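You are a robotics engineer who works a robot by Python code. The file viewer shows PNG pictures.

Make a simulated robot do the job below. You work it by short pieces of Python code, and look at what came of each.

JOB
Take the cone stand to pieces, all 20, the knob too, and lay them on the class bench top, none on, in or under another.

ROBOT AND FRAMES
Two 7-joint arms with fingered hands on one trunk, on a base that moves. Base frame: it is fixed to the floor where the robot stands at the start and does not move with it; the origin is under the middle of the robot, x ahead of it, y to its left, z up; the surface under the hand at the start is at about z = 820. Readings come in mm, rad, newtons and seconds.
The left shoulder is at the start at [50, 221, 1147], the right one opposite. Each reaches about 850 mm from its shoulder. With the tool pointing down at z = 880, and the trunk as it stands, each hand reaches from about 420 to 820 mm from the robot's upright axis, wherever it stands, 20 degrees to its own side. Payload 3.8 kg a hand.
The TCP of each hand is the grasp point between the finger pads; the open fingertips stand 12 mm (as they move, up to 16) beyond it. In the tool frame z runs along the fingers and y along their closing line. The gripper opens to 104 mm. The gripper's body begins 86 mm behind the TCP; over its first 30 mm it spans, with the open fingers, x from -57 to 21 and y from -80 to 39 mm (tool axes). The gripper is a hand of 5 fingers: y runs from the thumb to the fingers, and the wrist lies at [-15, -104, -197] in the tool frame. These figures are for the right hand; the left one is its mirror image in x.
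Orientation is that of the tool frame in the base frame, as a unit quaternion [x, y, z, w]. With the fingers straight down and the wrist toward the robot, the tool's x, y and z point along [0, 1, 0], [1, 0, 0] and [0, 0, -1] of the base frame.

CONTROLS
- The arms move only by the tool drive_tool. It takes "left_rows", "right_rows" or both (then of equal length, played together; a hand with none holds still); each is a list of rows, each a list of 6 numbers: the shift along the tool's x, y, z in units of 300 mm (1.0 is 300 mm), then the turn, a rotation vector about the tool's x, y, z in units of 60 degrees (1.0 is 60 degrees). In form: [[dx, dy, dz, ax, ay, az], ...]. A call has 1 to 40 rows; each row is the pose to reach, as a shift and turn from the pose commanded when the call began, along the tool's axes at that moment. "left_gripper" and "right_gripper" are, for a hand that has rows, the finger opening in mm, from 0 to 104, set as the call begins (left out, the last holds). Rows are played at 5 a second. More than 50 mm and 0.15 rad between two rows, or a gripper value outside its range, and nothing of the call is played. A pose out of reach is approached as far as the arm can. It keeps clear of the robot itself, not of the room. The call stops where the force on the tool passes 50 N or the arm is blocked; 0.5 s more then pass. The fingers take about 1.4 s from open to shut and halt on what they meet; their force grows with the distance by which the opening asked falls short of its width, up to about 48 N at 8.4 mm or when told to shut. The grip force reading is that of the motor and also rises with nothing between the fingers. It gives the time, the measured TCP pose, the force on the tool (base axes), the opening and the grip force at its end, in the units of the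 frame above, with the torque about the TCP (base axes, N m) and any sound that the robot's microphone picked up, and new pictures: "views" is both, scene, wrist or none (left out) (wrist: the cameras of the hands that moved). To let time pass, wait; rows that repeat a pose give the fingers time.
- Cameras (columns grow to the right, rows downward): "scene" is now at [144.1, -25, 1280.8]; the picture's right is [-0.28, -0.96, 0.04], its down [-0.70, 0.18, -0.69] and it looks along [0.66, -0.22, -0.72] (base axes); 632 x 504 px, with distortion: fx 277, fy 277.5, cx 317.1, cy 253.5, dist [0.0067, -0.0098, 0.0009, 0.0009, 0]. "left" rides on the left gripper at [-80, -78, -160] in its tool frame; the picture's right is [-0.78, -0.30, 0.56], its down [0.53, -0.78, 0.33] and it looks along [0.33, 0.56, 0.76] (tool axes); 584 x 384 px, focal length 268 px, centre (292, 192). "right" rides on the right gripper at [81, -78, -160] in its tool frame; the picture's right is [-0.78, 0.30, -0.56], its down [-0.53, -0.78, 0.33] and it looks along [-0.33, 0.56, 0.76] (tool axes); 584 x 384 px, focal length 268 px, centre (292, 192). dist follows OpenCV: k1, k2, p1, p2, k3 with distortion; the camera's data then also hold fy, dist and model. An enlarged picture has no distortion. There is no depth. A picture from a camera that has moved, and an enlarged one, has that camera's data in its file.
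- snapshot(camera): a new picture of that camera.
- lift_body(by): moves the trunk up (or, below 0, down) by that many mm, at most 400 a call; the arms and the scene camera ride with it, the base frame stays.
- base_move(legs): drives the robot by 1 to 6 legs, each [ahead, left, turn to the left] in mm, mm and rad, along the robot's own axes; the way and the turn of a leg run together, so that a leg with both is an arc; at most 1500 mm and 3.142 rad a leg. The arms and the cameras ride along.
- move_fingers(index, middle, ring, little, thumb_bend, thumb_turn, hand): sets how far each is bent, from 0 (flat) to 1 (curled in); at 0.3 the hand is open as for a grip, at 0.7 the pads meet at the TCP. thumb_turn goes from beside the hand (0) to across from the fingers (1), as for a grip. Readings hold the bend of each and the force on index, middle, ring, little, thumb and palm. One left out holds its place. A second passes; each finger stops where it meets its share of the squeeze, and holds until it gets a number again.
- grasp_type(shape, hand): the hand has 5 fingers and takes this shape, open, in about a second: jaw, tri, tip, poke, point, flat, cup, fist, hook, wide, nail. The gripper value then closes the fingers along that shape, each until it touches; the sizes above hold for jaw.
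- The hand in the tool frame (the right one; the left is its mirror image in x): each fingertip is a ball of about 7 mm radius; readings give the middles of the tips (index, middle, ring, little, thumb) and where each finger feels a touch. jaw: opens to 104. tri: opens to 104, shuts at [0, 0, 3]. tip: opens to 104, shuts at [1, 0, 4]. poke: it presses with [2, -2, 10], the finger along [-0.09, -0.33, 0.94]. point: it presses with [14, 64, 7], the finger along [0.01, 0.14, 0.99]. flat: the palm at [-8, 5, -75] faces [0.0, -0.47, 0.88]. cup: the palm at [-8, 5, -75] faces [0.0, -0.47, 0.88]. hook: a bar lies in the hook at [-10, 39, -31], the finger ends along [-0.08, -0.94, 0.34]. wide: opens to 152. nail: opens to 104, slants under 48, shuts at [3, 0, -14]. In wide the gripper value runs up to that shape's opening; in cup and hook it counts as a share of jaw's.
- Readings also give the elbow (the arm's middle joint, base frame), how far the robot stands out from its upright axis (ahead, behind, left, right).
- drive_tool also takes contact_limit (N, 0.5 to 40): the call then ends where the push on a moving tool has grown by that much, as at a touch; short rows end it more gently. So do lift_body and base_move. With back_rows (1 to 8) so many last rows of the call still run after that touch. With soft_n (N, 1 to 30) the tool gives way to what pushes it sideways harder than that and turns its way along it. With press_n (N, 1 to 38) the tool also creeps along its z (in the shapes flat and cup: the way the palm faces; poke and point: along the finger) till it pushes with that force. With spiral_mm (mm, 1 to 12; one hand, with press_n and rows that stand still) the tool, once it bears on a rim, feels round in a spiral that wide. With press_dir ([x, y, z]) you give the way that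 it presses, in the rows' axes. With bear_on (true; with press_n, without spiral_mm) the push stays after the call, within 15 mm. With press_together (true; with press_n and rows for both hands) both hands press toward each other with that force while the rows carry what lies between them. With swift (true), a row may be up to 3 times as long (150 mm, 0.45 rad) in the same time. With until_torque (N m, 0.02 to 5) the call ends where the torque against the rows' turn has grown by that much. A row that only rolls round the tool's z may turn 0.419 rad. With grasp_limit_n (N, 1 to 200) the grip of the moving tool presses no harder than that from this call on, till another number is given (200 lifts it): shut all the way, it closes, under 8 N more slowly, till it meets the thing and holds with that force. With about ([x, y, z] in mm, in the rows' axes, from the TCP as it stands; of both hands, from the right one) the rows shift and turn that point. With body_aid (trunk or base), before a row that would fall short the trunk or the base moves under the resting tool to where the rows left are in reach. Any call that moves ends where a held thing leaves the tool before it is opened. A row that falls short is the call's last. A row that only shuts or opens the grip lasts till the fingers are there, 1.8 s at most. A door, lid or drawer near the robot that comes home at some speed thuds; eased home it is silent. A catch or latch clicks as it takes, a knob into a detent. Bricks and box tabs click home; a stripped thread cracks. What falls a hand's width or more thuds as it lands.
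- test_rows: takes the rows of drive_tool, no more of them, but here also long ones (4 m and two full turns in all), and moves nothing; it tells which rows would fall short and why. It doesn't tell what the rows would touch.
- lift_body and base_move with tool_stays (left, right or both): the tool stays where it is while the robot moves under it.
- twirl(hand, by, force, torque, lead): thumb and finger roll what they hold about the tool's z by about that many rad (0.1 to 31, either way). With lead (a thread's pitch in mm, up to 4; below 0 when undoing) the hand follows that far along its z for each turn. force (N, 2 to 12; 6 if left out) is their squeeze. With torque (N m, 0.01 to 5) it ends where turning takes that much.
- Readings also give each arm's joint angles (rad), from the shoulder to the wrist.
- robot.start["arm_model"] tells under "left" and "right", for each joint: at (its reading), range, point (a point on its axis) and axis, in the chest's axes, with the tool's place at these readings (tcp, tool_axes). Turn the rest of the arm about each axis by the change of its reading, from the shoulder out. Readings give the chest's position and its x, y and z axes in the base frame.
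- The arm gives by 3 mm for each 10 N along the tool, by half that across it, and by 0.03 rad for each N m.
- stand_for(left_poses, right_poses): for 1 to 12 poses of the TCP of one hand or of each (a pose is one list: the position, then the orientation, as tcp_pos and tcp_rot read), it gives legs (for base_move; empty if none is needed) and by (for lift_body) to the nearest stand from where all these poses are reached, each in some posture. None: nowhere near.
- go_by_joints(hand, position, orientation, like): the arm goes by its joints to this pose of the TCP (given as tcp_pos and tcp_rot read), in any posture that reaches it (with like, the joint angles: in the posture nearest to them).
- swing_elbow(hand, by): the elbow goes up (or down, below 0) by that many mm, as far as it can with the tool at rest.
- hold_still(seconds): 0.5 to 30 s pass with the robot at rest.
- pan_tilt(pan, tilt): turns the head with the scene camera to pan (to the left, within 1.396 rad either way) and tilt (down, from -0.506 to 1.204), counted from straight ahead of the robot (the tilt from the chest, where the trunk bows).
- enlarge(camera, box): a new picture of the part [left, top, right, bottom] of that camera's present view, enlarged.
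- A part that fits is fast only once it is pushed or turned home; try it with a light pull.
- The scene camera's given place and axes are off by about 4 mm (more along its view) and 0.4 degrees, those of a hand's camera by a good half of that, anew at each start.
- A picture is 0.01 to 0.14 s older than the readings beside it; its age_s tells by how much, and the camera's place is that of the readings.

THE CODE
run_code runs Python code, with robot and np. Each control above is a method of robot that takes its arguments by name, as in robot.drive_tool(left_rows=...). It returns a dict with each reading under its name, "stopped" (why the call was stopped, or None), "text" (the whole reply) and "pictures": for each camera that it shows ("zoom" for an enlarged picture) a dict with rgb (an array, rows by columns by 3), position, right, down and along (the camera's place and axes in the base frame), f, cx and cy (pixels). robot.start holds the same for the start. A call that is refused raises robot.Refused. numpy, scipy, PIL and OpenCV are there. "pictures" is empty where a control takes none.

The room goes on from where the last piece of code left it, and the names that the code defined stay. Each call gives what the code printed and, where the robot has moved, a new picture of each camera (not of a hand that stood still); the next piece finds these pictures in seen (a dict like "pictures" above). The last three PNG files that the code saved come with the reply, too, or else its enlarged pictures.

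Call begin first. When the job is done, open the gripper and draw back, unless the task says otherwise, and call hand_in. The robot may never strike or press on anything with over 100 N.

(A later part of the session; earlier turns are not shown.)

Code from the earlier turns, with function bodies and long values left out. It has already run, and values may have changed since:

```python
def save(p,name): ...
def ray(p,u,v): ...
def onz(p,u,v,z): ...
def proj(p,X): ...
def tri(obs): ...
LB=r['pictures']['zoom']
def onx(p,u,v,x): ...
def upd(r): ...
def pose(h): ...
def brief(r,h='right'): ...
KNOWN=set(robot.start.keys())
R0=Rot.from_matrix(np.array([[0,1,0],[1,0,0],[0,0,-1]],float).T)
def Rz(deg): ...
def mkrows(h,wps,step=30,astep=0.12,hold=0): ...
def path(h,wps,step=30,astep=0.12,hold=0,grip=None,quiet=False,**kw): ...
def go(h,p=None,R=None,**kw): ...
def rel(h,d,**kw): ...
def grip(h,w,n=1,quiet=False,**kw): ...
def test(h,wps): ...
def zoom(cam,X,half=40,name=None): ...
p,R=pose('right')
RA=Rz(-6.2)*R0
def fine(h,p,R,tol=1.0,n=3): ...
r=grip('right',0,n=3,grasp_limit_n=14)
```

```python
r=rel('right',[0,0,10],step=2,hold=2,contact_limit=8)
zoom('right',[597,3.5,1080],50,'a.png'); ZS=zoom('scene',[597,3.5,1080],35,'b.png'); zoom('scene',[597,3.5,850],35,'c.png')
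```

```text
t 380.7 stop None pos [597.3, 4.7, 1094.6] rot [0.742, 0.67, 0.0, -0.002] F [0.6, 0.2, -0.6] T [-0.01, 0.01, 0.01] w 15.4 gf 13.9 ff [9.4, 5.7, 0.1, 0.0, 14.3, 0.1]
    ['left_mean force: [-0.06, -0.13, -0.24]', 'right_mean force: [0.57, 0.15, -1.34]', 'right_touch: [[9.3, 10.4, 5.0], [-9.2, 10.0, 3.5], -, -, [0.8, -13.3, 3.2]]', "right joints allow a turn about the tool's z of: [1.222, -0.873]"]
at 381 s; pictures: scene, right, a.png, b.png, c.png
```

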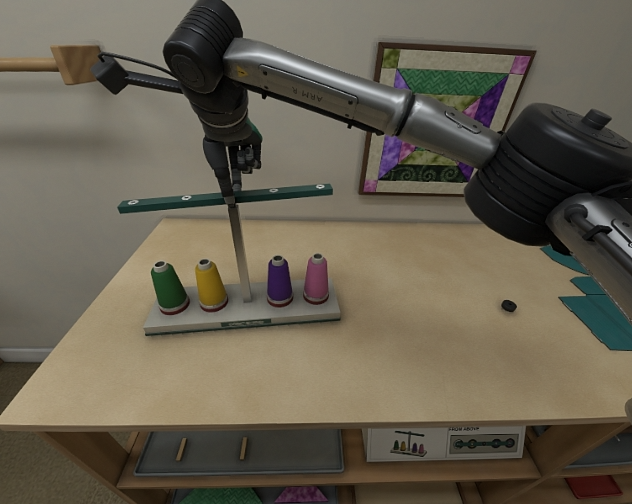

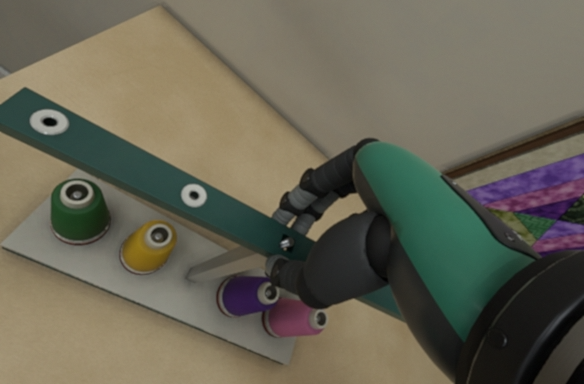

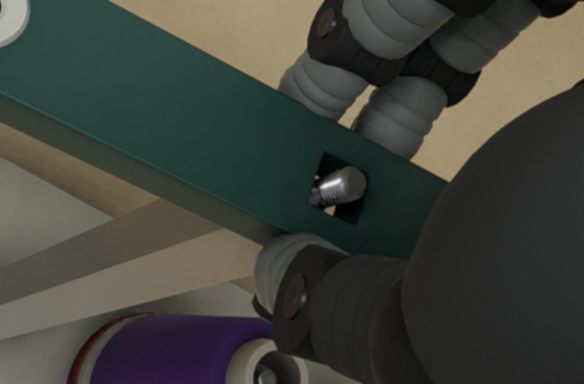

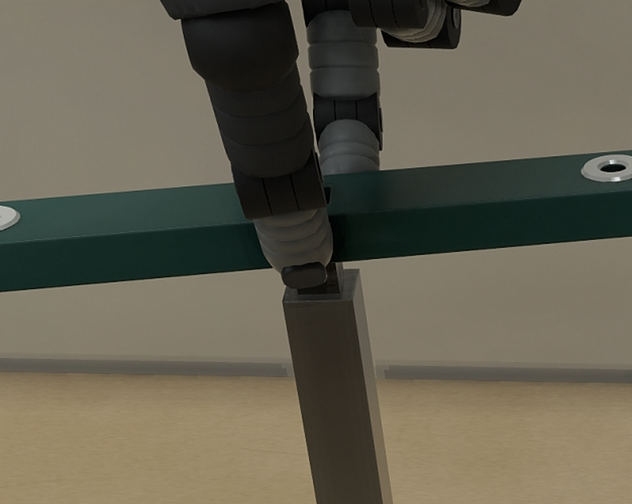

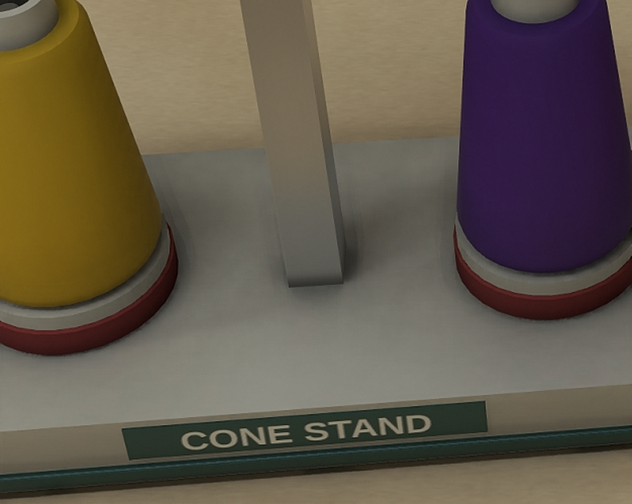

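```python
r=rel('right',[0,0,50],step=4,hold=1,contact_limit=8)
RB=Rz(-12.5)*R0
test('right',[([700,-415,1130],RB),([720,-420,900],RB),([720,-420,831],RB)])
r=path('right',[([660,-415,1140],RB),([720,-420,950],RB),([720,-420,870],RB)],step=22,hold=1)
print(r['right_joint angles'])
r=upd(robot.pan_tilt(pan=-0.5,tilt=0.55))
zoom('scene',[720,-420,850],70,'a.png')
```

```text
t 384.0 stop None pos [596.1, 3.3, 1143.8] rot [0.742, 0.67, 0.0, -0.002] F [-0.4, 0.3, -0.7] T [0.02, 0.03, 0.02] w 16.1 gf 14.1 ff [9.4, 5.1, 0.1, 0.0, 14.6, 0.1]
    ['right_touch: [[8.8, 10.3, 4.3], [-7.8, 9.8, 3.7], -, -, [0.4, -14.4, 2.9]]', "right joints allow a turn about the tool's z of: [1.047, -0.873]"]
every row is in reach
right fingertips at the last pose, as now bent (base frame): [[735.0, -414.0, 826.0], [733.0, -431.0, 827.0], [710.0, -443.0, 897.0], [706.0, -455.0, 902.0], [701.0, -415.0, 828.0]]
t 391.5 stop None pos [719.0, -420.0, 870.3] rot [0.779, 0.626, 0.001, 0.0] F [-0.7, -0.5, -0.9] T [-0.01, 0.01, 0.02] w 15.0 gf 14.1 ff [8.5, 5.1, 0.0, 0.0, 13.7, 0.0]
    ['right_touch: [[8.6, 9.2, 5.5], [-8.5, 10.6, 3.8], -, -, [-0.6, -13.9, 2.5]]', "right joints allow a turn about the tool's z of: [0.698, 0.0]"]
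[1.504, 0.7, -1.382, 0.716, -1.895, 0.859, -2.841]
at 393 s; pictures: scene, right, a.png
```

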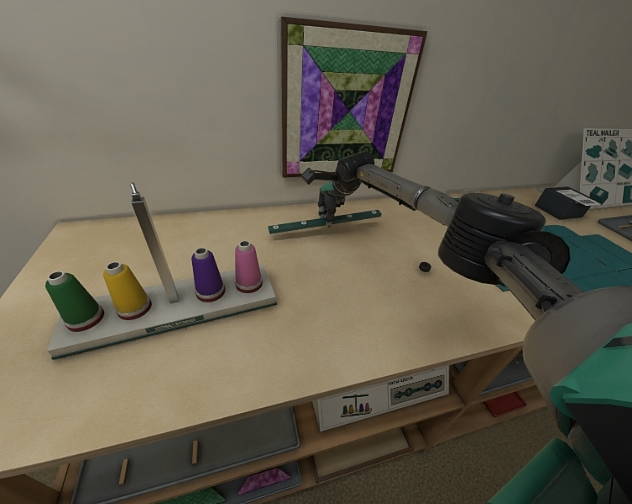

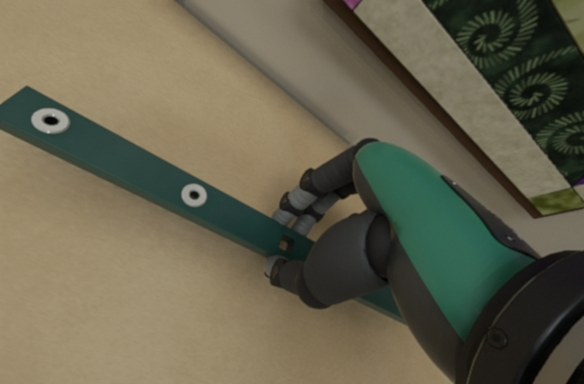

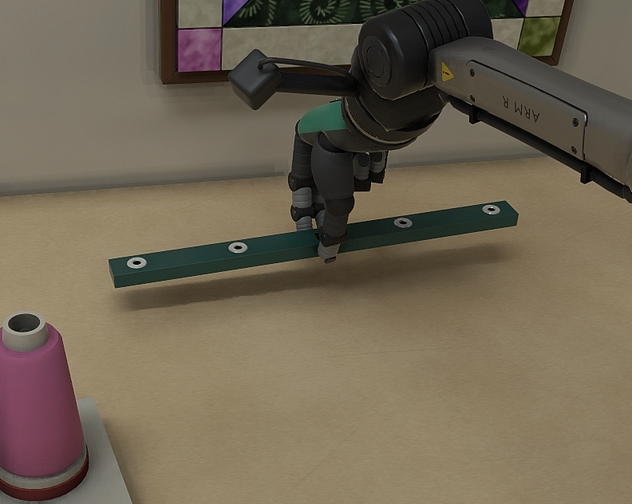

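```python
r=go('right',[720,-420,845],RB,step=8,hold=1,quiet=True)
r=rel('right',[0,0,-20],step=1.5,contact_limit=4)
zoom('scene',[720,-420,830],70,'a.png')
```

```text
t 396.8 stop stopped in row 12 (right hand): the force on the tool changed by as much as was asked; the commanded pose now lies on the row's line, as far along as the tool got pos [721.0, -418.7, 833.3] rot [0.779, 0.626, 0.001, 0.0] F [-0.4, 0.2, -1.1] T [0.05, -0.01, -0.03] w 15.0 gf 13.7 ff [9.3, 5.0, 0.1, 0.0, 14.0, 0.1]
    ['right_touch: [[9.1, 9.8, 4.7], [-8.8, 10.1, 4.1], -, -, [-0.1, -13.8, 3.0]]', "right joints allow a turn about the tool's z of: [0.698, 0.0]", "stopped in row 12 (right hand): the force on the tool changed by as much as was asked; the commanded pose now lies on the row's line, as far along as the tool got"]
at 397 s; pictures: scene, right, a.png
```

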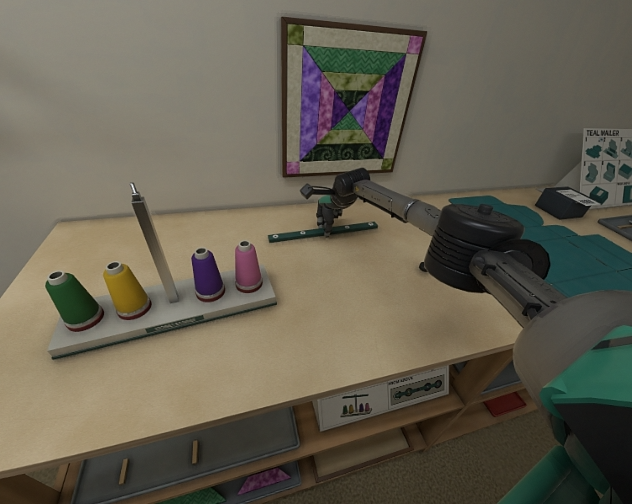

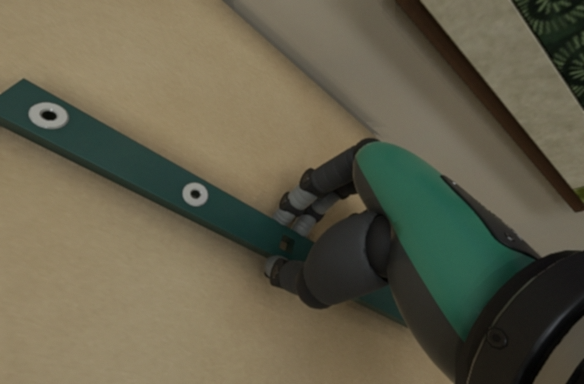

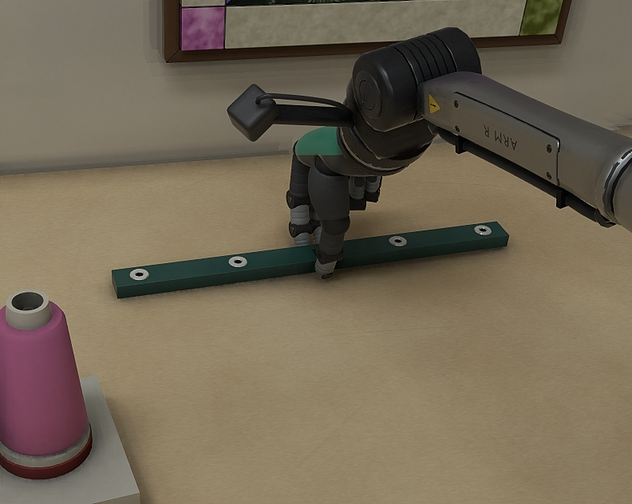

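```python
r=grip('right',42,n=2,quiet=True)
r=rel('right',[0,0,70],step=12,quiet=True)
r=go('right',[590,-260,1030],RA,hold=1,grip=72)
for n,uv in dict(top=(458,66),cl=(426,68),cr=(490,68),tl=(402,100),tr=(510,104),bl=(367,292),br=(514,305),dl_top=(360,315),dr_top=(516,326),dl_bot=(360,335),dr_bot=(515,346)).items(): print(n,onx(LB,*uv,582))
print('mast foot',onx(LB,48,333,589))
r=upd(robot.pan_tilt(pan=-0.3,tilt=0.55))
C1=zoom('right',[586,-106,950],60,'a.png')
r=go('right',[582,-146,1010],RA,hold=1)
C2=zoom('right',[586,-106,950],60,'b.png')
```

```text
t 402.7 stop None pos [591.2, -258.8, 1031.6] rot [0.747, 0.665, -0.001, 0.0] F [-0.2, -0.2, 0.1] T [0.0, 0.0, 0.02] w 72.0 gf 0.1 ff [0.0, 0.0, 0.1, 0.0, 0.0, 0.0]
    ["right joints allow a turn about the tool's z of: [2.094, -0.524]"]
top [ 582.  -144.5  955.6]
cl [ 582.  -132.8  954.8]
cr [ 582.  -156.3  954.8]
tl [ 582.  -124.9  942.7]
tr [ 582.  -164.9  941.2]
bl [ 582.  -116.5  866.7]
br [ 582.  -173.5  861.3]
dl_top [ 582.  -114.4  857.1]
dr_top [ 582.  -175.   852.6]
dl_bot [ 582.  -114.9  848.8]
dr_bot [ 582.  -175.4  844.2]
mast foot [589.    6.2 846.5]
t 405.3 stop None pos [582.5, -145.8, 1009.0] rot [0.744, 0.668, -0.001, -0.001] F [0.2, 0.1, 0.3] T [-0.01, 0.03, 0.0] w 72.0 gf 0.1 ff [0.0, 0.1, 0.0, 0.0, 0.1, 0.0]
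    ["right joints allow a turn about the tool's z of: [2.094, -0.698]"]
at 405 s; pictures: scene, right, a.png, b.png
```

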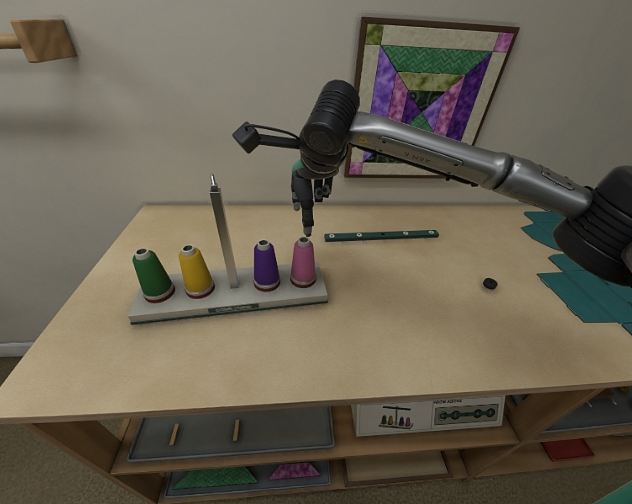

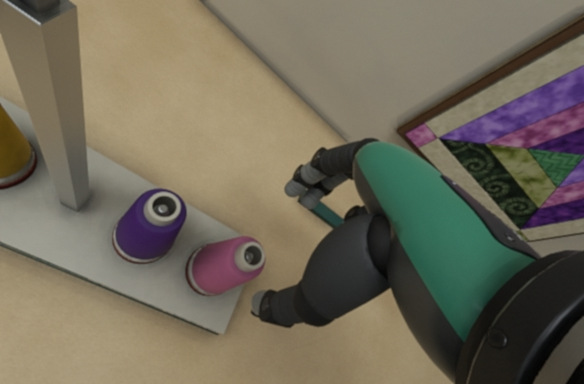

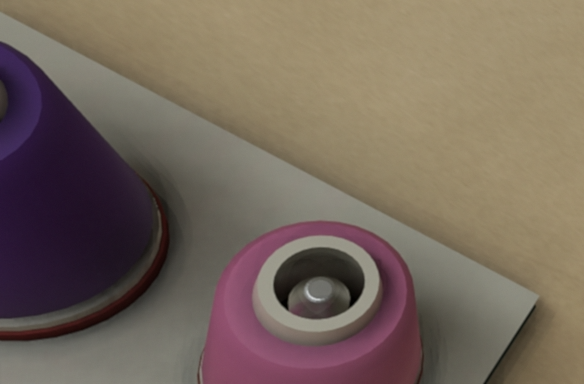

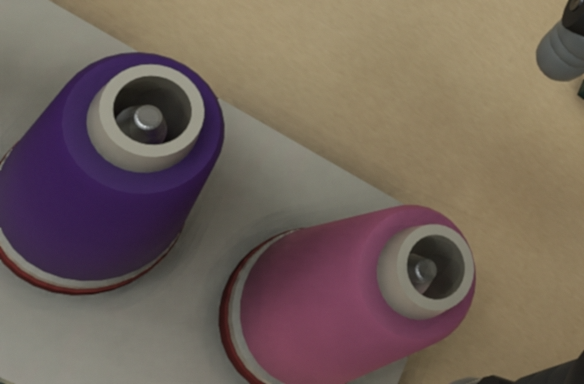

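```python
print('pink core',tri([(C1,319,277),(C2,436,266)]))
print('pink pin',tri([(C1,319,289),(C2,426,270)]))
print('purple core',onz(C2,152,110,954),'pin',onz(C2,148,117,947))
PIN={1:np.array([614.0,153.0]),2:np.array([605.0,73.7]),3:np.array([589.7,-66.0]),4:np.array([581.2,-145.8])}
r=go('right',[*PIN[4],924],RA,step=10,hold=1,contact_limit=5)
fine('right',[*PIN[4],924],RA)
r=grip('right',0,n=3,grasp_limit_n=10); print(r['right_fingertips'])
zoom('scene',[*PIN[4],900],50,'a.png')
```

```text
pink core (array([ 579. , -144.1,  962.8]), [0.1, 0.1])
pink pin (array([ 578.7, -144.5,  955.9]), [0.3, 0.3])
purple core [590.3 -65.9 954. ] pin [590.7 -66.1 947. ]
t 409.2 stop None pos [581.0, -144.8, 923.7] rot [0.745, 0.668, 0.001, 0.004] F [-0.7, -0.4, -0.3] T [-0.04, 0.01, -0.02] w 72.0 gf 0.0 ff [0.1, 0.0, 0.0, 0.1, 0.0, 0.1]
    ["right joints allow a turn about the tool's z of: [2.269, -0.698]"]
fine [ 582.  -145.8  923.9] 0.003
t 413.9 stop None pos [582.0, -145.9, 924.0] rot [0.744, 0.668, -0.001, 0.0] F [-0.2, -0.8, 0.2] T [0.02, -0.04, 0.01] w 35.4 gf 9.7 ff [4.2, 6.0, 0.1, 0.0, 9.7, 0.0]
    ['left_mean force: [0.14, -0.15, -0.17]', 'right_mean force: [-0.07, 0.0, 0.11]', 'right_touch: [[7.9, 17.9, 4.4], [-7.2, 18.8, 6.5], -, -, [1.0, -23.7, 3.3]]', "right joints allow a turn about the tool's z of: [2.269, -0.698]"]
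[[8.6, 22.1, 4.2], [-7.7, 23.0, 4.3], [-23.8, -4.9, -64.1], [-35.3, -7.3, -68.4], [-0.3, -29.3, 3.2]]
at 414 s; pictures: scene, right, a.png
```

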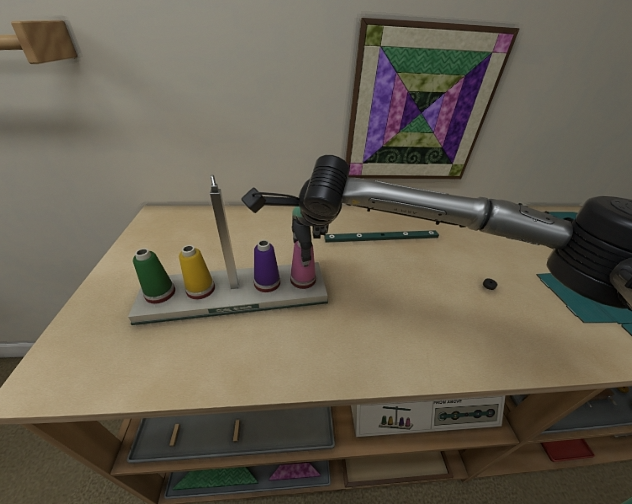

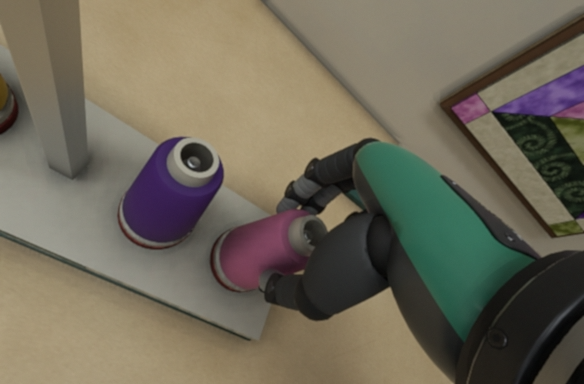

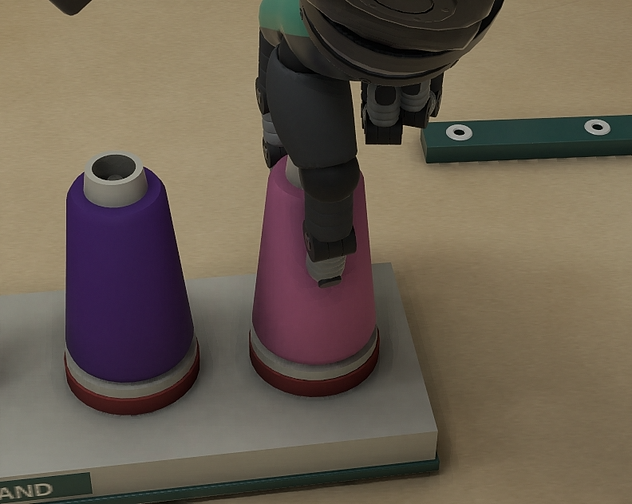

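```python
r=rel('right',[0,0,40],step=4,hold=2,contact_limit=6)
zoom('scene',[*PIN[4],900],50,'a.png')
```

```text
t 416.5 stop None pos [582.7, -145.8, 966.2] rot [0.744, 0.668, -0.001, -0.001] F [-0.2, -0.3, -0.1] T [0.03, 0.04, -0.02] w 35.3 gf 9.8 ff [4.1, 5.7, 0.0, 0.1, 9.5, 0.0]
    ['left_mean force: [-0.11, -0.31, 0.34]', 'right_mean force: [-0.47, 0.04, -0.69]', 'right_touch: [[8.2, 17.5, 5.0], [-6.4, 18.0, 6.2], -, -, [1.2, -24.0, 3.1]]', "right joints allow a turn about the tool's z of: [2.094, -0.698]"]
at 417 s; pictures: scene, right, a.png
```

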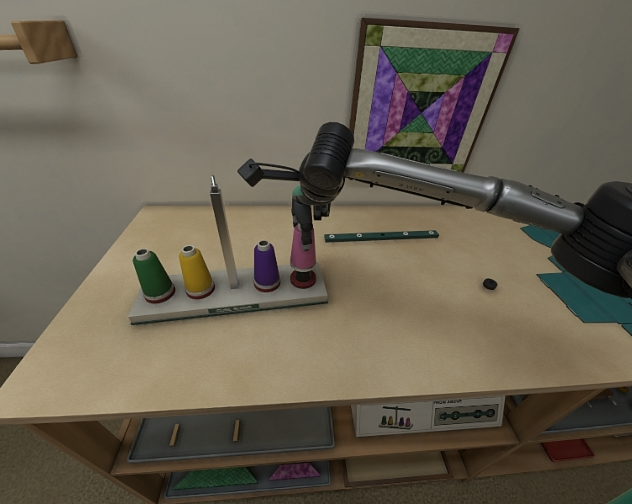

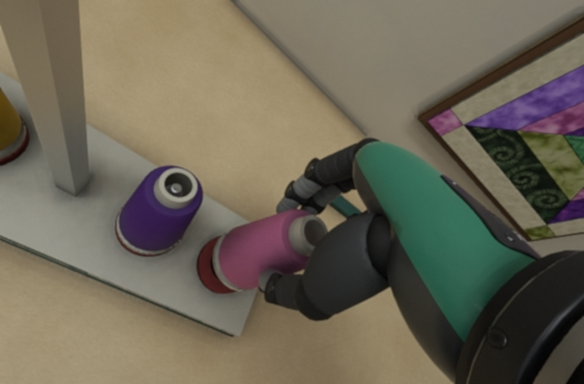

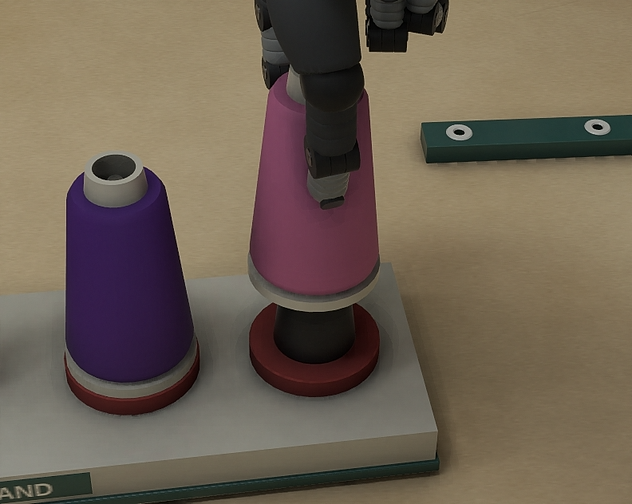

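```python
def setdown(h,z_expect,lim=3,span=14,step=1.5):
    p,R=pose(h)
    if p[2]>z_expect+12: go(h,[p[0],p[1],z_expect+10],None,step=10,hold=1,quiet=True)
    p,R=pose(h)
    r=go(h,[p[0],p[1],z_expect-span+8],None,step=step,contact_limit=lim,quiet=True)
    return r
def brief(r,h='right'):
    s=r['stopped']
    if s and 'changed by as much' in s: s='contact'
    print('t',r.get('time_s'),'stop',s,'pos',r.get(h+'_tcp_pos'),'F',r.get(h+'_mean force',r.get(h+'_contact_force')),'T',r.get(h+'_wrist_torque'),'w',r.get(h+'_width'),'gf',r.get(h+'_grasp_force'),'ff',r.get(h+'_finger forces'),'touch',r.get(h+'_touch'))
    ex=[l for l in r['text'].split('\n') if l.split(':')[0] not in KNOWN and 'mean force' not in l and 'joints allow' not in l and '_touch' not in l and 'changed by as much' not in l]
    if ex: print('   ',ex)
r=go('right',[*PIN[4],1050],RA,step=6,hold=1,contact_limit=6)
RC=Rz(-25)*R0
r=path('right',[([590,-300,1050],RA),([607,-534,1000],RC),([607,-534,915],RC)],step=22,hold=1)
r=setdown('right',891)
r=upd(robot.pan_tilt(pan=-0.5,tilt=0.55))
zoom('scene',[607,-534,860],45,'a.png')
```

```text
t 420.3 stop None pos [579.6, -146.0, 1049.6] F [0.3, 0.4, -0.7] T [0.03, 0.03, -0.02] w 35.3 gf 10.2 ff [4.1, 5.7, 0.0, 0.1, 9.5, 0.1] touch [[8.1, 18.1, 4.6], [-6.9, 18.3, 4.2], None, None, [0.9, -23.7, 2.9]]
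t 425.2 stop None pos [606.7, -534.4, 912.9] F [-0.5, -0.6, -0.3] T [-0.02, -0.01, -0.01] w 34.7 gf 10.0 ff [4.0, 5.2, 0.1, 0.1, 9.2, 0.0] touch [[7.7, 17.1, 4.1], [-7.4, 18.4, 4.0], None, None, [0.9, -24.5, 3.9]]
t 428.9 stop contact pos [607.5, -533.2, 888.0] F [0.5, 0.3, -0.1] T [0.01, 0.05, -0.01] w 36.1 gf 10.2 ff [4.9, 5.9, 0.1, 0.1, 10.1, 0.1] touch [[6.9, 18.0, 3.6], [-8.4, 18.2, 3.9], None, None, [1.0, -23.4, 4.0]]
at 430 s; pictures: scene, right, a.png
```

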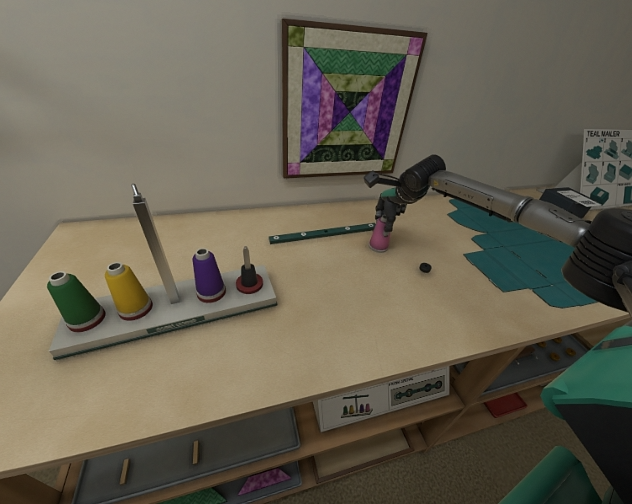

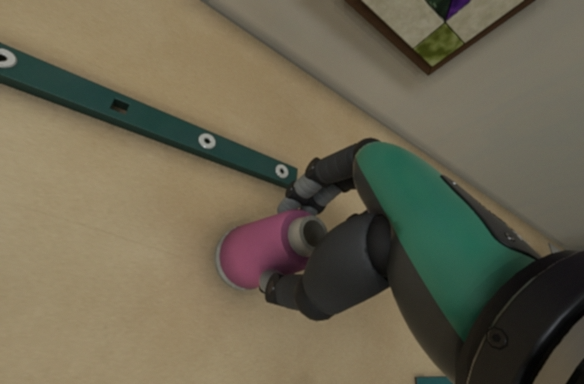

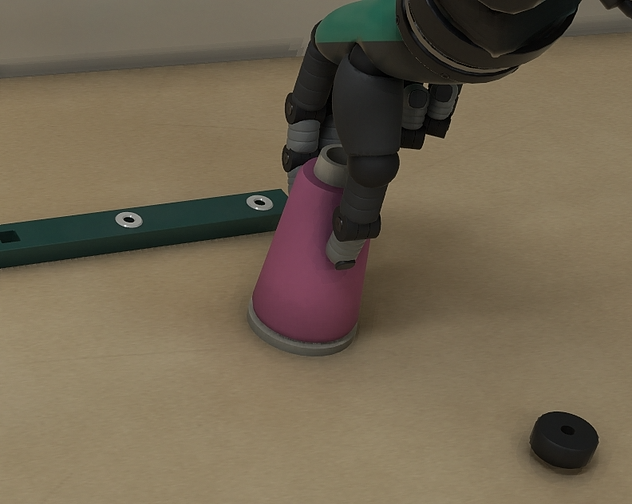

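```python
def release(h,w,up=70,step=10):
    r=grip(h,w,n=2,quiet=True)
    r=rel(h,[0,0,up],step=step,quiet=True)
    return r
release('right',70,up=90)
r=path('right',[([595,-300,1020],RA),([*PIN[3],1010],RA)],step=30,hold=1,grip=72)
fine('right',[*PIN[3],1010],RA)
r=go('right',[*PIN[3],924],RA,step=10,hold=1,contact_limit=5)
fine('right',[*PIN[3],924],RA)
r=grip('right',0,n=3,grasp_limit_n=10)
r=rel('right',[0,0,40],step=4,hold=2,contact_limit=6)
zoom('scene',[*PIN[3],900],60,'a.png')
```

```text
t 437.9 stop None pos [590.8, -68.7, 1011.4] F [-0.6, 0.4, -0.9] T [-0.02, 0.0, 0.0] w 74.7 gf 0.2 ff [0.0, 0.1, 0.0, 0.1, 0.1, 0.1] touch None
fine [ 591.   -67.  1009.2] 0.008
t 444.0 stop None pos [587.7, -65.0, 923.4] F [0.6, -0.5, 0.3] T [0.0, 0.01, -0.01] w 74.7 gf 0.2 ff [0.0, 0.0, 0.1, 0.0, 0.0, 0.1] touch None
fine [589.8 -65.1 923.6] 0.009
t 448.3 stop None pos [589.5, -64.8, 923.6] F [0.11, -0.12, 0.13] T [-0.01, 0.01, -0.03] w 38.7 gf 7.2 ff [2.3, 1.9, 0.1, 0.0, 4.4, 0.1] touch [[8.1, 18.5, 3.7], [-7.7, 17.7, 3.7], None, None, [0.3, -24.3, 4.3]]
t 451.1 stop None pos [589.1, -66.5, 963.2] F [0.29, 0.34, -0.24] T [-0.01, 0.02, -0.02] w 36.1 gf 10.2 ff [5.0, 4.4, 0.1, 0.0, 9.2, 0.0] touch [[7.8, 17.8, 5.3], [-8.3, 18.1, 3.8], None, None, [-0.9, -24.8, 4.1]]
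at 451 s; pictures: scene, right, a.png
```

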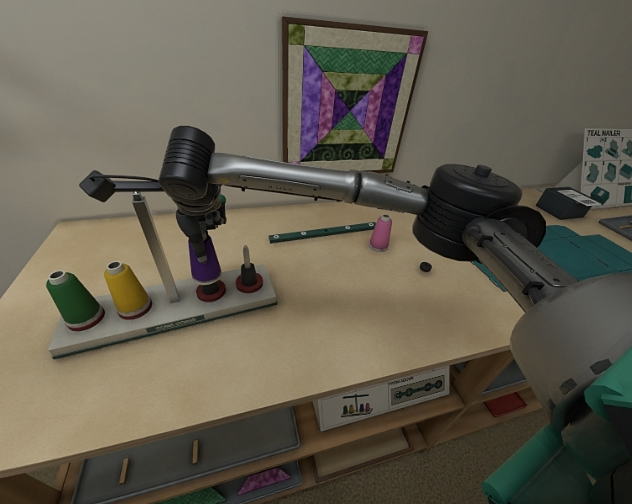

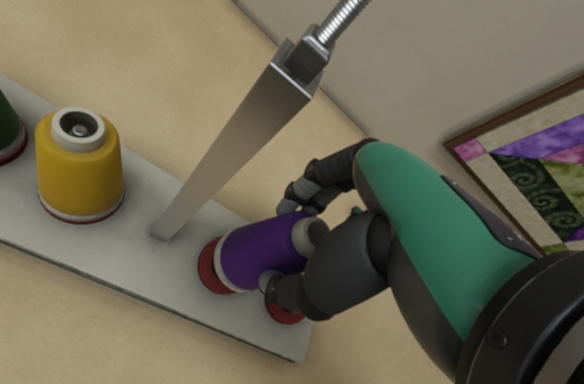

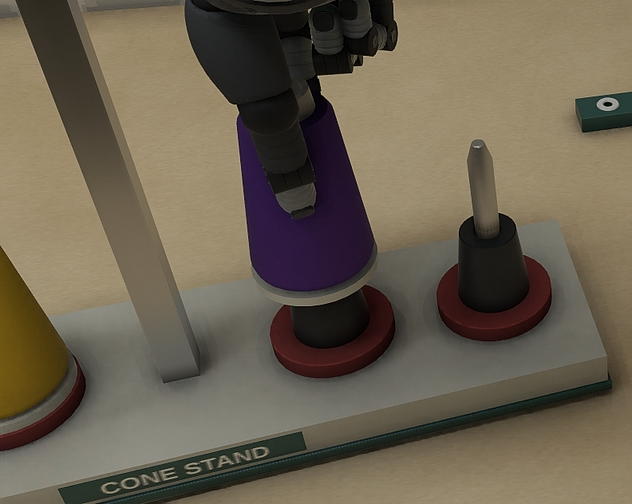

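```python
r=go('right',[*PIN[3],1052],RA,step=6,hold=1,contact_limit=6)
RC=Rz(-20)*R0
r=path('right',[([590,-280,1052],RA),([626,-451,1030],RC),([626,-451,915],RC)],step=22,hold=1)
r=setdown('right',889)
if r['stopped']:
    release('right',70,up=90)
r=go('right',[570,-270,1020],RA,hold=1)
D1=zoom('right',[584,-106,900],70,'a.png')
D0=zoom('scene',[584,-106,890],45,'b.png')
```

```text
t 455.4 stop None pos [590.4, -64.8, 1053.6] F [0.1, 0.1, -1.6] T [-0.03, 0.01, -0.01] w 35.8 gf 10.2 ff [4.1, 5.7, 0.0, 0.1, 9.6, 0.1] touch [[8.2, 17.8, 4.3], [-8.4, 17.8, 3.9], None, None, [0.1, -25.0, 2.9]]
t 460.9 stop None pos [625.6, -452.1, 916.5] F [-0.4, 0.1, -1.2] T [0.01, 0.01, -0.04] w 35.6 gf 9.9 ff [3.8, 5.4, 0.0, 0.0, 9.0, 0.1] touch [[7.6, 17.8, 4.2], [-7.8, 17.5, 4.5], None, None, [-0.1, -25.0, 4.6]]
t 464.3 stop contact pos [626.1, -451.7, 886.3] F [-0.6, -1.3, 1.6] T [-0.01, 0.02, 0.0] w 36.1 gf 10.0 ff [3.8, 5.8, 0.1, 0.0, 10.0, 0.1] touch [[6.8, 17.7, 4.1], [-8.9, 17.1, 4.8], None, None, [-1.6, -24.7, 3.8]]
t 470.1 stop None pos [570.9, -270.3, 1021.9] F [-0.1, 0.1, -0.4] T [0.02, -0.01, -0.01] w 71.4 gf 0.1 ff [0.0, 0.0, 0.0, 0.0, 0.0, 0.0] touch None
at 470 s; pictures: scene, right, a.png, b.png
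```

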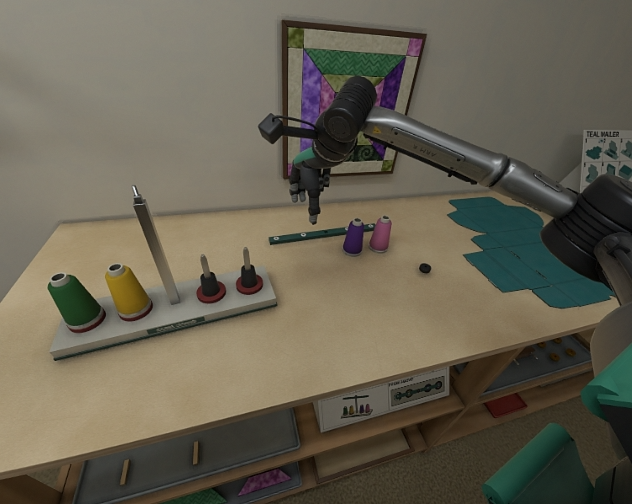

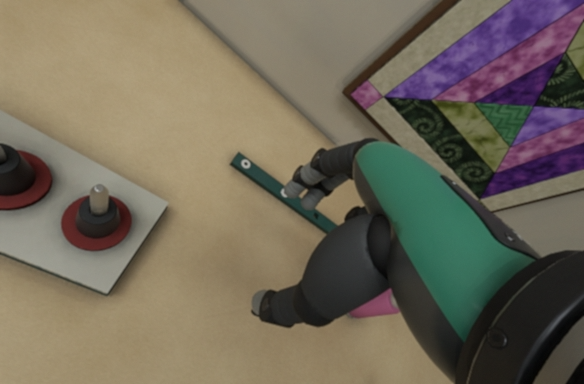

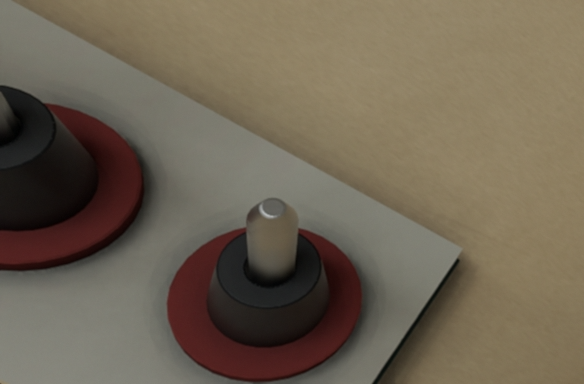

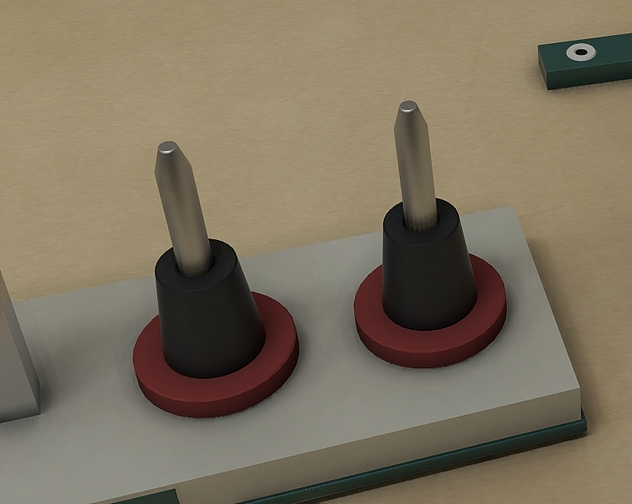

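```python
def onaxis(p,u,v,xy):
    o,d=ray(p,u,v); t=((np.array(xy)-o[:2])@d[:2])/(d[:2]@d[:2]); X=o+t*d
    return X, round(float(np.cross(d[:2]/np.linalg.norm(d[:2]),X[:2]-np.array(xy))),1)
print('pin4 top',tri([(D1,273,208),(D0,407,105),(C2,426,270)]))
print('pin3 top',tri([(D0,167,146),(C2,148,117)]))
for n,uv in dict(top=(407,105),pl=(397,160),pr=(431,160),atl=(383,224),atr=(459,218),abl=(383,297),abr=(477,290),dl=(354,305),dr=(506,295),dbl=(356,322),dbr=(506,312)).items(): print(n,onaxis(D0,*uv,PIN[4]))
print('corner',tri([(D1,461,249),(D0,516,207)]))
for n,uv in dict(a=(516,207),b=(580,389)).items(): print(n,onz(D0,*uv,844))
print(onz(D0,585,432,820))
```

```text
pin4 top (array([ 580.1, -145.6,  950.8]), [1.6, 2.2, 1.0])
pin3 top (array([589.2, -65. , 951.4]), [1.0, 1.0])
top (array([ 581.7, -143.6,  950.1]), 2.2)
pl (array([ 582.9, -138. ,  925.8]), 8.0)
pr (array([ 580.3, -149.6,  923.9]), -3.9)
atl (array([ 584.3, -130.1,  896.3]), 16.0)
atr (array([ 578.2, -157.2,  894.5]), -11.8)
abl (array([ 584.8, -126.4,  859.2]), 19.7)
abr (array([ 577. , -161.2,  856. ]), -16.0)
dl (array([ 586.1, -115.4,  858.2]), 30.8)
dr (array([ 573.5, -171.7,  852.2]), -27.0)
dbl (array([ 586.1, -115.1,  849. ]), 31.1)
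dbr (array([ 573.7, -171.2,  842.7]), -26.5)
corner (array([ 630. , -196.9,  844.3]), [1.1, 1.1])
a [ 630.9 -196.1  844. ]
b [ 522.  -182.4  844. ]
[ 520.8 -183.4  820. ]
at 470 s; pictures: none, as the robot has not moved
```

```python
PIN[4]=np.array([580.5,-145.5]); PIN[3]=np.array([589.3,-65.7])
r=go('right',[*PIN[4],990],RA,hold=1,grip=56,quiet=True)
fine('right',[*PIN[4],990],RA,tol=1.5)
r=go('right',[*PIN[4],889],RA,step=8,hold=1,contact_limit=4)
fine('right',[*PIN[4],889],RA,tol=1.5)
r=grip('right',0,n=4,grasp_limit_n=8)
zoom('scene',[*PIN[4],900],45,'a.png')
r=rel('right',[0,0,25],step=4,hold=2,contact_limit=5)
zoom('scene',[*PIN[4],900],45,'b.png'); zoom('right',[*PIN[4],910],70,'c.png')
```

```text
fine [ 580.7 -144.6  989.3] 0.004
t 475.9 stop None pos [579.4, -146.7, 888.8] F [0.7, -0.5, -0.6] T [-0.01, 0.0, -0.01] w 55.7 gf 0.1 ff [0.1, 0.1, 0.1, 0.1, 0.1, 0.0] touch None
fine [ 581.2 -146.   888.3] 0.002
t 479.0 stop None pos [581.1, -146.0, 888.1] F [-0.07, -0.16, 0.16] T [0.02, 0.01, 0.0] w 22.1 gf 6.2 ff [3.9, 2.6, 0.0, 0.0, 6.4, 0.0] touch [[5.6, 12.3, 4.7], [-7.0, 12.7, 4.2], None, None, [-0.8, -15.6, 3.2]]
t 481.0 stop None pos [580.8, -144.5, 913.7] F [-1.22, -0.15, -0.22] T [0.01, 0.03, -0.03] w 21.7 gf 8.1 ff [4.0, 3.3, 0.0, 0.0, 8.1, 0.0] touch [[5.9, 13.0, 4.9], [-6.0, 12.4, 3.7], None, None, [-1.5, -16.4, 4.2]]
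at 481 s; pictures: scene, right, a.png, b.png, c.png
```

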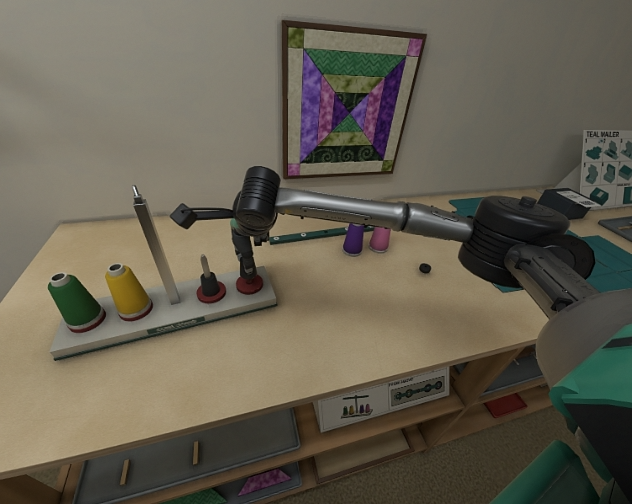

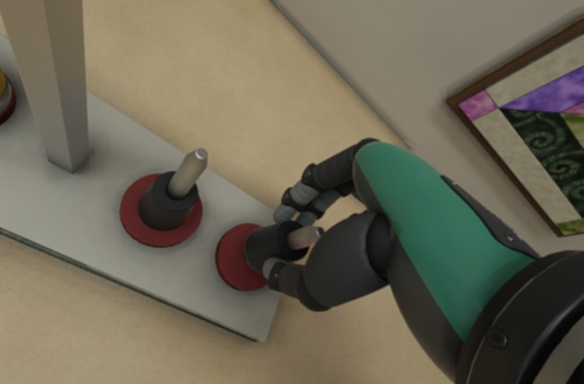

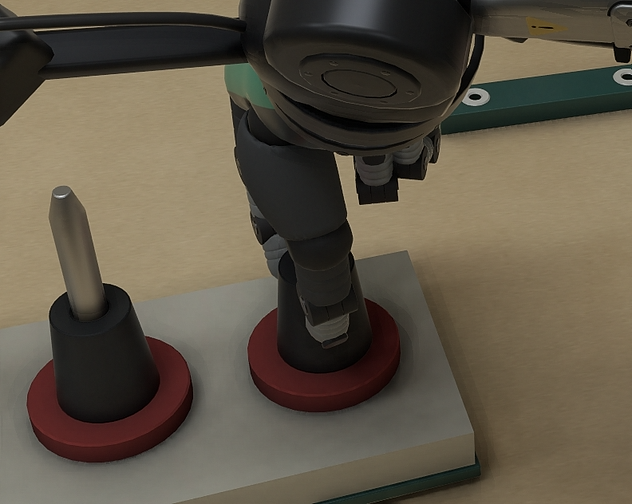

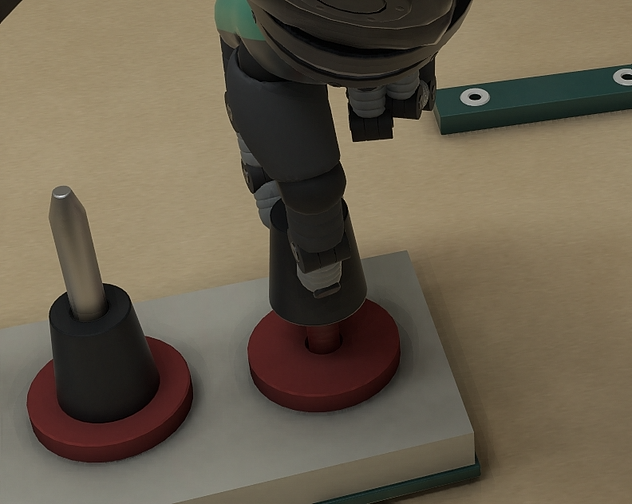

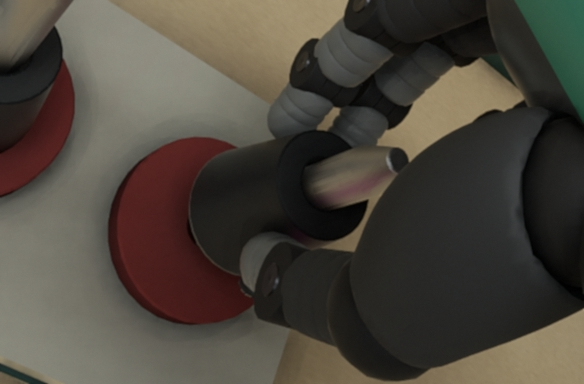

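```python
p=seen['right']; print('pin top',onaxis(p,319,232,PIN[4]))
r=go('right',[PIN[4][0]-1,PIN[4][1],945],RA,step=4,hold=2,contact_limit=4)
Z=zoom('right',[*PIN[4],935],70,'c.png'); print(proj(Z,[*PIN[4],950]))
zoom('scene',[*PIN[4],910],45,'b.png')
```

```text
pin top (array([ 580.1, -145.8,  950.8]), -0.4)
t 483.2 stop None pos [579.4, -146.2, 944.2] F [0.87, 1.95, -0.7] T [0.02, 0.02, -0.01] w 21.7 gf 8.1 ff [5.3, 3.1, 0.1, 0.0, 7.7, 0.1] touch [[6.0, 12.2, 4.9], [-6.5, 13.5, 4.4], None, None, [-0.2, -16.0, 4.4]]
[325.5 182.4]
at 483 s; pictures: scene, right, c.png, b.png
```

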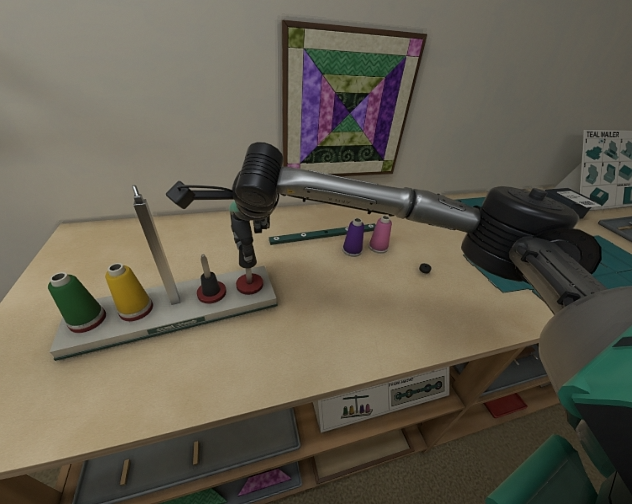

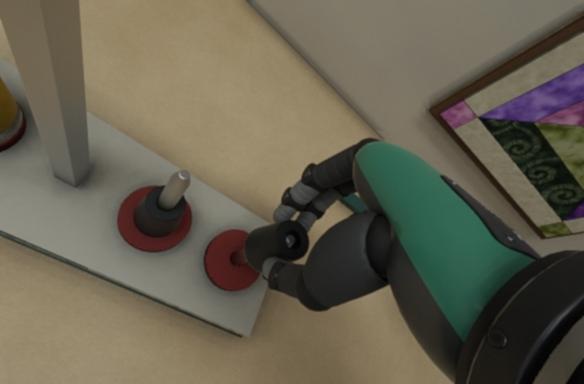

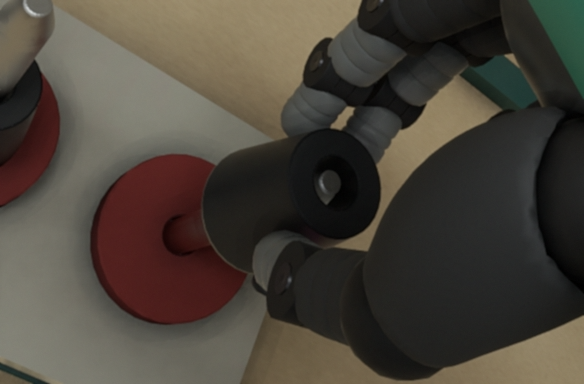

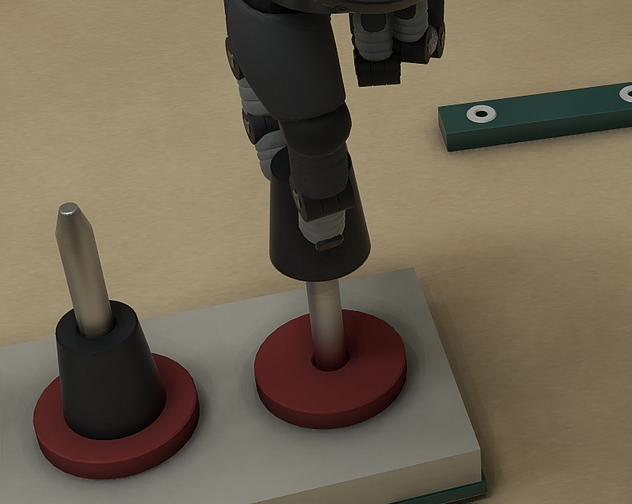

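```python
r=go('right',[580.0,-145.2,970],RA,step=4,hold=2,contact_limit=4)
r=go('right',[580.0,-145.2,1005],RA,step=5,hold=2,contact_limit=4)
Z=zoom('scene',[*PIN[4],930],50,'b.png'); print(proj(Z,[*PIN[4],950]))
```

```text
t 485.2 stop None pos [579.7, -146.2, 971.6] F [-0.61, -0.42, -0.08] T [-0.02, -0.01, -0.02] w 21.7 gf 7.7 ff [4.4, 3.9, 0.0, 0.1, 7.6, 0.0] touch [[6.5, 12.9, 4.7], [-5.8, 13.5, 4.3], None, None, [-0.3, -16.0, 4.3]]
t 487.2 stop None pos [579.9, -144.4, 1005.8] F [-0.33, 0.27, -0.15] T [-0.01, 0.0, -0.01] w 21.7 gf 8.4 ff [4.5, 3.8, 0.0, 0.1, 7.6, 0.0] touch [[6.5, 13.4, 4.9], [-6.3, 13.8, 3.4], None, None, [-0.5, -16.2, 4.5]]
[316.1 215.8]
at 487 s; pictures: scene, right, b.png
```

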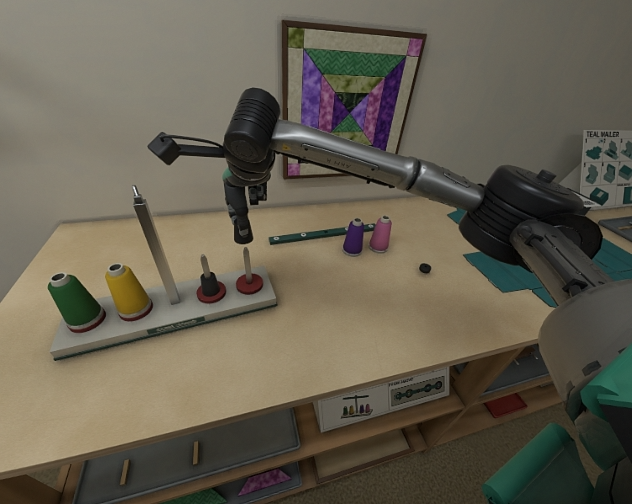

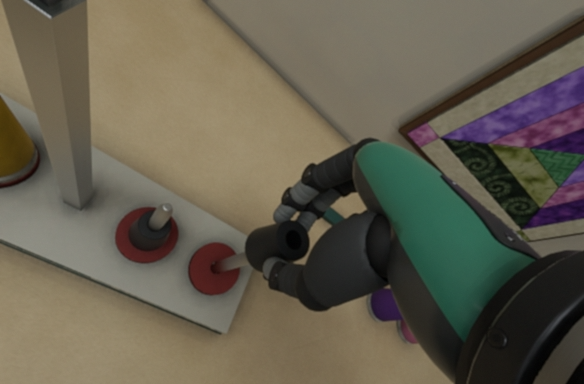

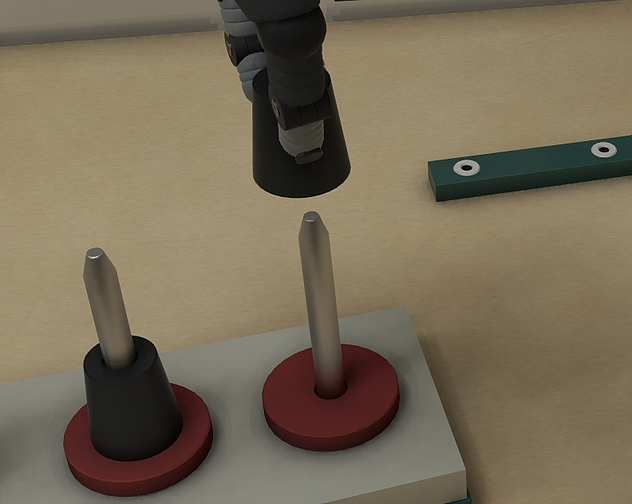

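```python
RC=Rz(-15)*R0
AD=[(515,-491),(531,-418),(548,-345),(564,-272)]
def carry(h,xy,R,z_hi,z_lo,via=None):
    w=[] if via is None else [(via,None)]
    return path(h,w+[([*xy,z_hi],R),([*xy,z_lo],R)],step=24,hold=1,quiet=True)
carry('right',AD[0],RC,985,875,via=[560,-260,1005])
r=setdown('right',853)
assert r['stopped']
zoom('scene',[*AD[0],840],45,'a.png')
release('right',50,up=100)
def get_adapter(h,xy,R):
    r=go(h,[*xy,889],R,step=8,hold=1,contact_limit=4); assert not r['stopped']
    fine(h,[*xy,889],R,tol=1.2)
    r=grip(h,0,n=4,grasp_limit_n=8)
    r=go(h,[*xy,930],R,step=4,hold=2,contact_limit=4)
    return r
r=path('right',[([560,-260,1000],RA),([*PIN[3],995],RA)],hold=1,grip=56,quiet=True)
fine('right',[*PIN[3],990],RA,tol=1.5)
get_adapter('right',PIN[3],RA)
Z=zoom('right',[*PIN[3],935],70,'c.png'); print(proj(Z,[*PIN[3],950]))
```

```text
t 495.5 stop contact pos [514.4, -491.4, 853.2] F [0.6, -0.1, 1.3] T [0.03, 0.04, 0.01] w 21.9 gf 8.1 ff [4.6, 4.1, 0.1, 0.0, 7.5, 0.1] touch [[5.9, 12.9, 5.8], [-6.0, 12.8, 4.1], None, None, [-1.5, -15.2, 4.4]]
fine [589.3 -65.7 989.9] 0.005
t 509.4 stop None pos [590.1, -64.4, 890.4] F [0.1, 0.4, 0.6] T [0.0, 0.0, 0.02] w 54.8 gf 0.1 ff [0.0, 0.0, 0.1, 0.0, 0.1, 0.0] touch None
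fine [589.  -65.4 887.1] 0.006
t 513.9 stop None pos [589.3, -65.3, 886.8] F [0.18, 0.18, 0.04] T [0.0, -0.02, -0.01] w 22.1 gf 8.5 ff [5.2, 4.0, 0.0, 0.0, 7.4, 0.0] touch [[5.7, 13.3, 5.2], [-5.4, 14.5, 3.5], None, None, [-0.9, -16.7, 4.6]]
t 516.7 stop None pos [587.3, -66.0, 931.9] F [1.19, 0.85, -0.4] T [-0.02, -0.01, -0.02] w 22.3 gf 7.4 ff [4.7, 3.6, 0.1, 0.0, 7.8, 0.0] touch [[5.4, 12.9, 5.3], [-7.2, 12.7, 3.6], None, None, [-0.3, -15.9, 4.2]]
[329.4 181.6]
at 517 s; pictures: scene, right, a.png, c.png
```

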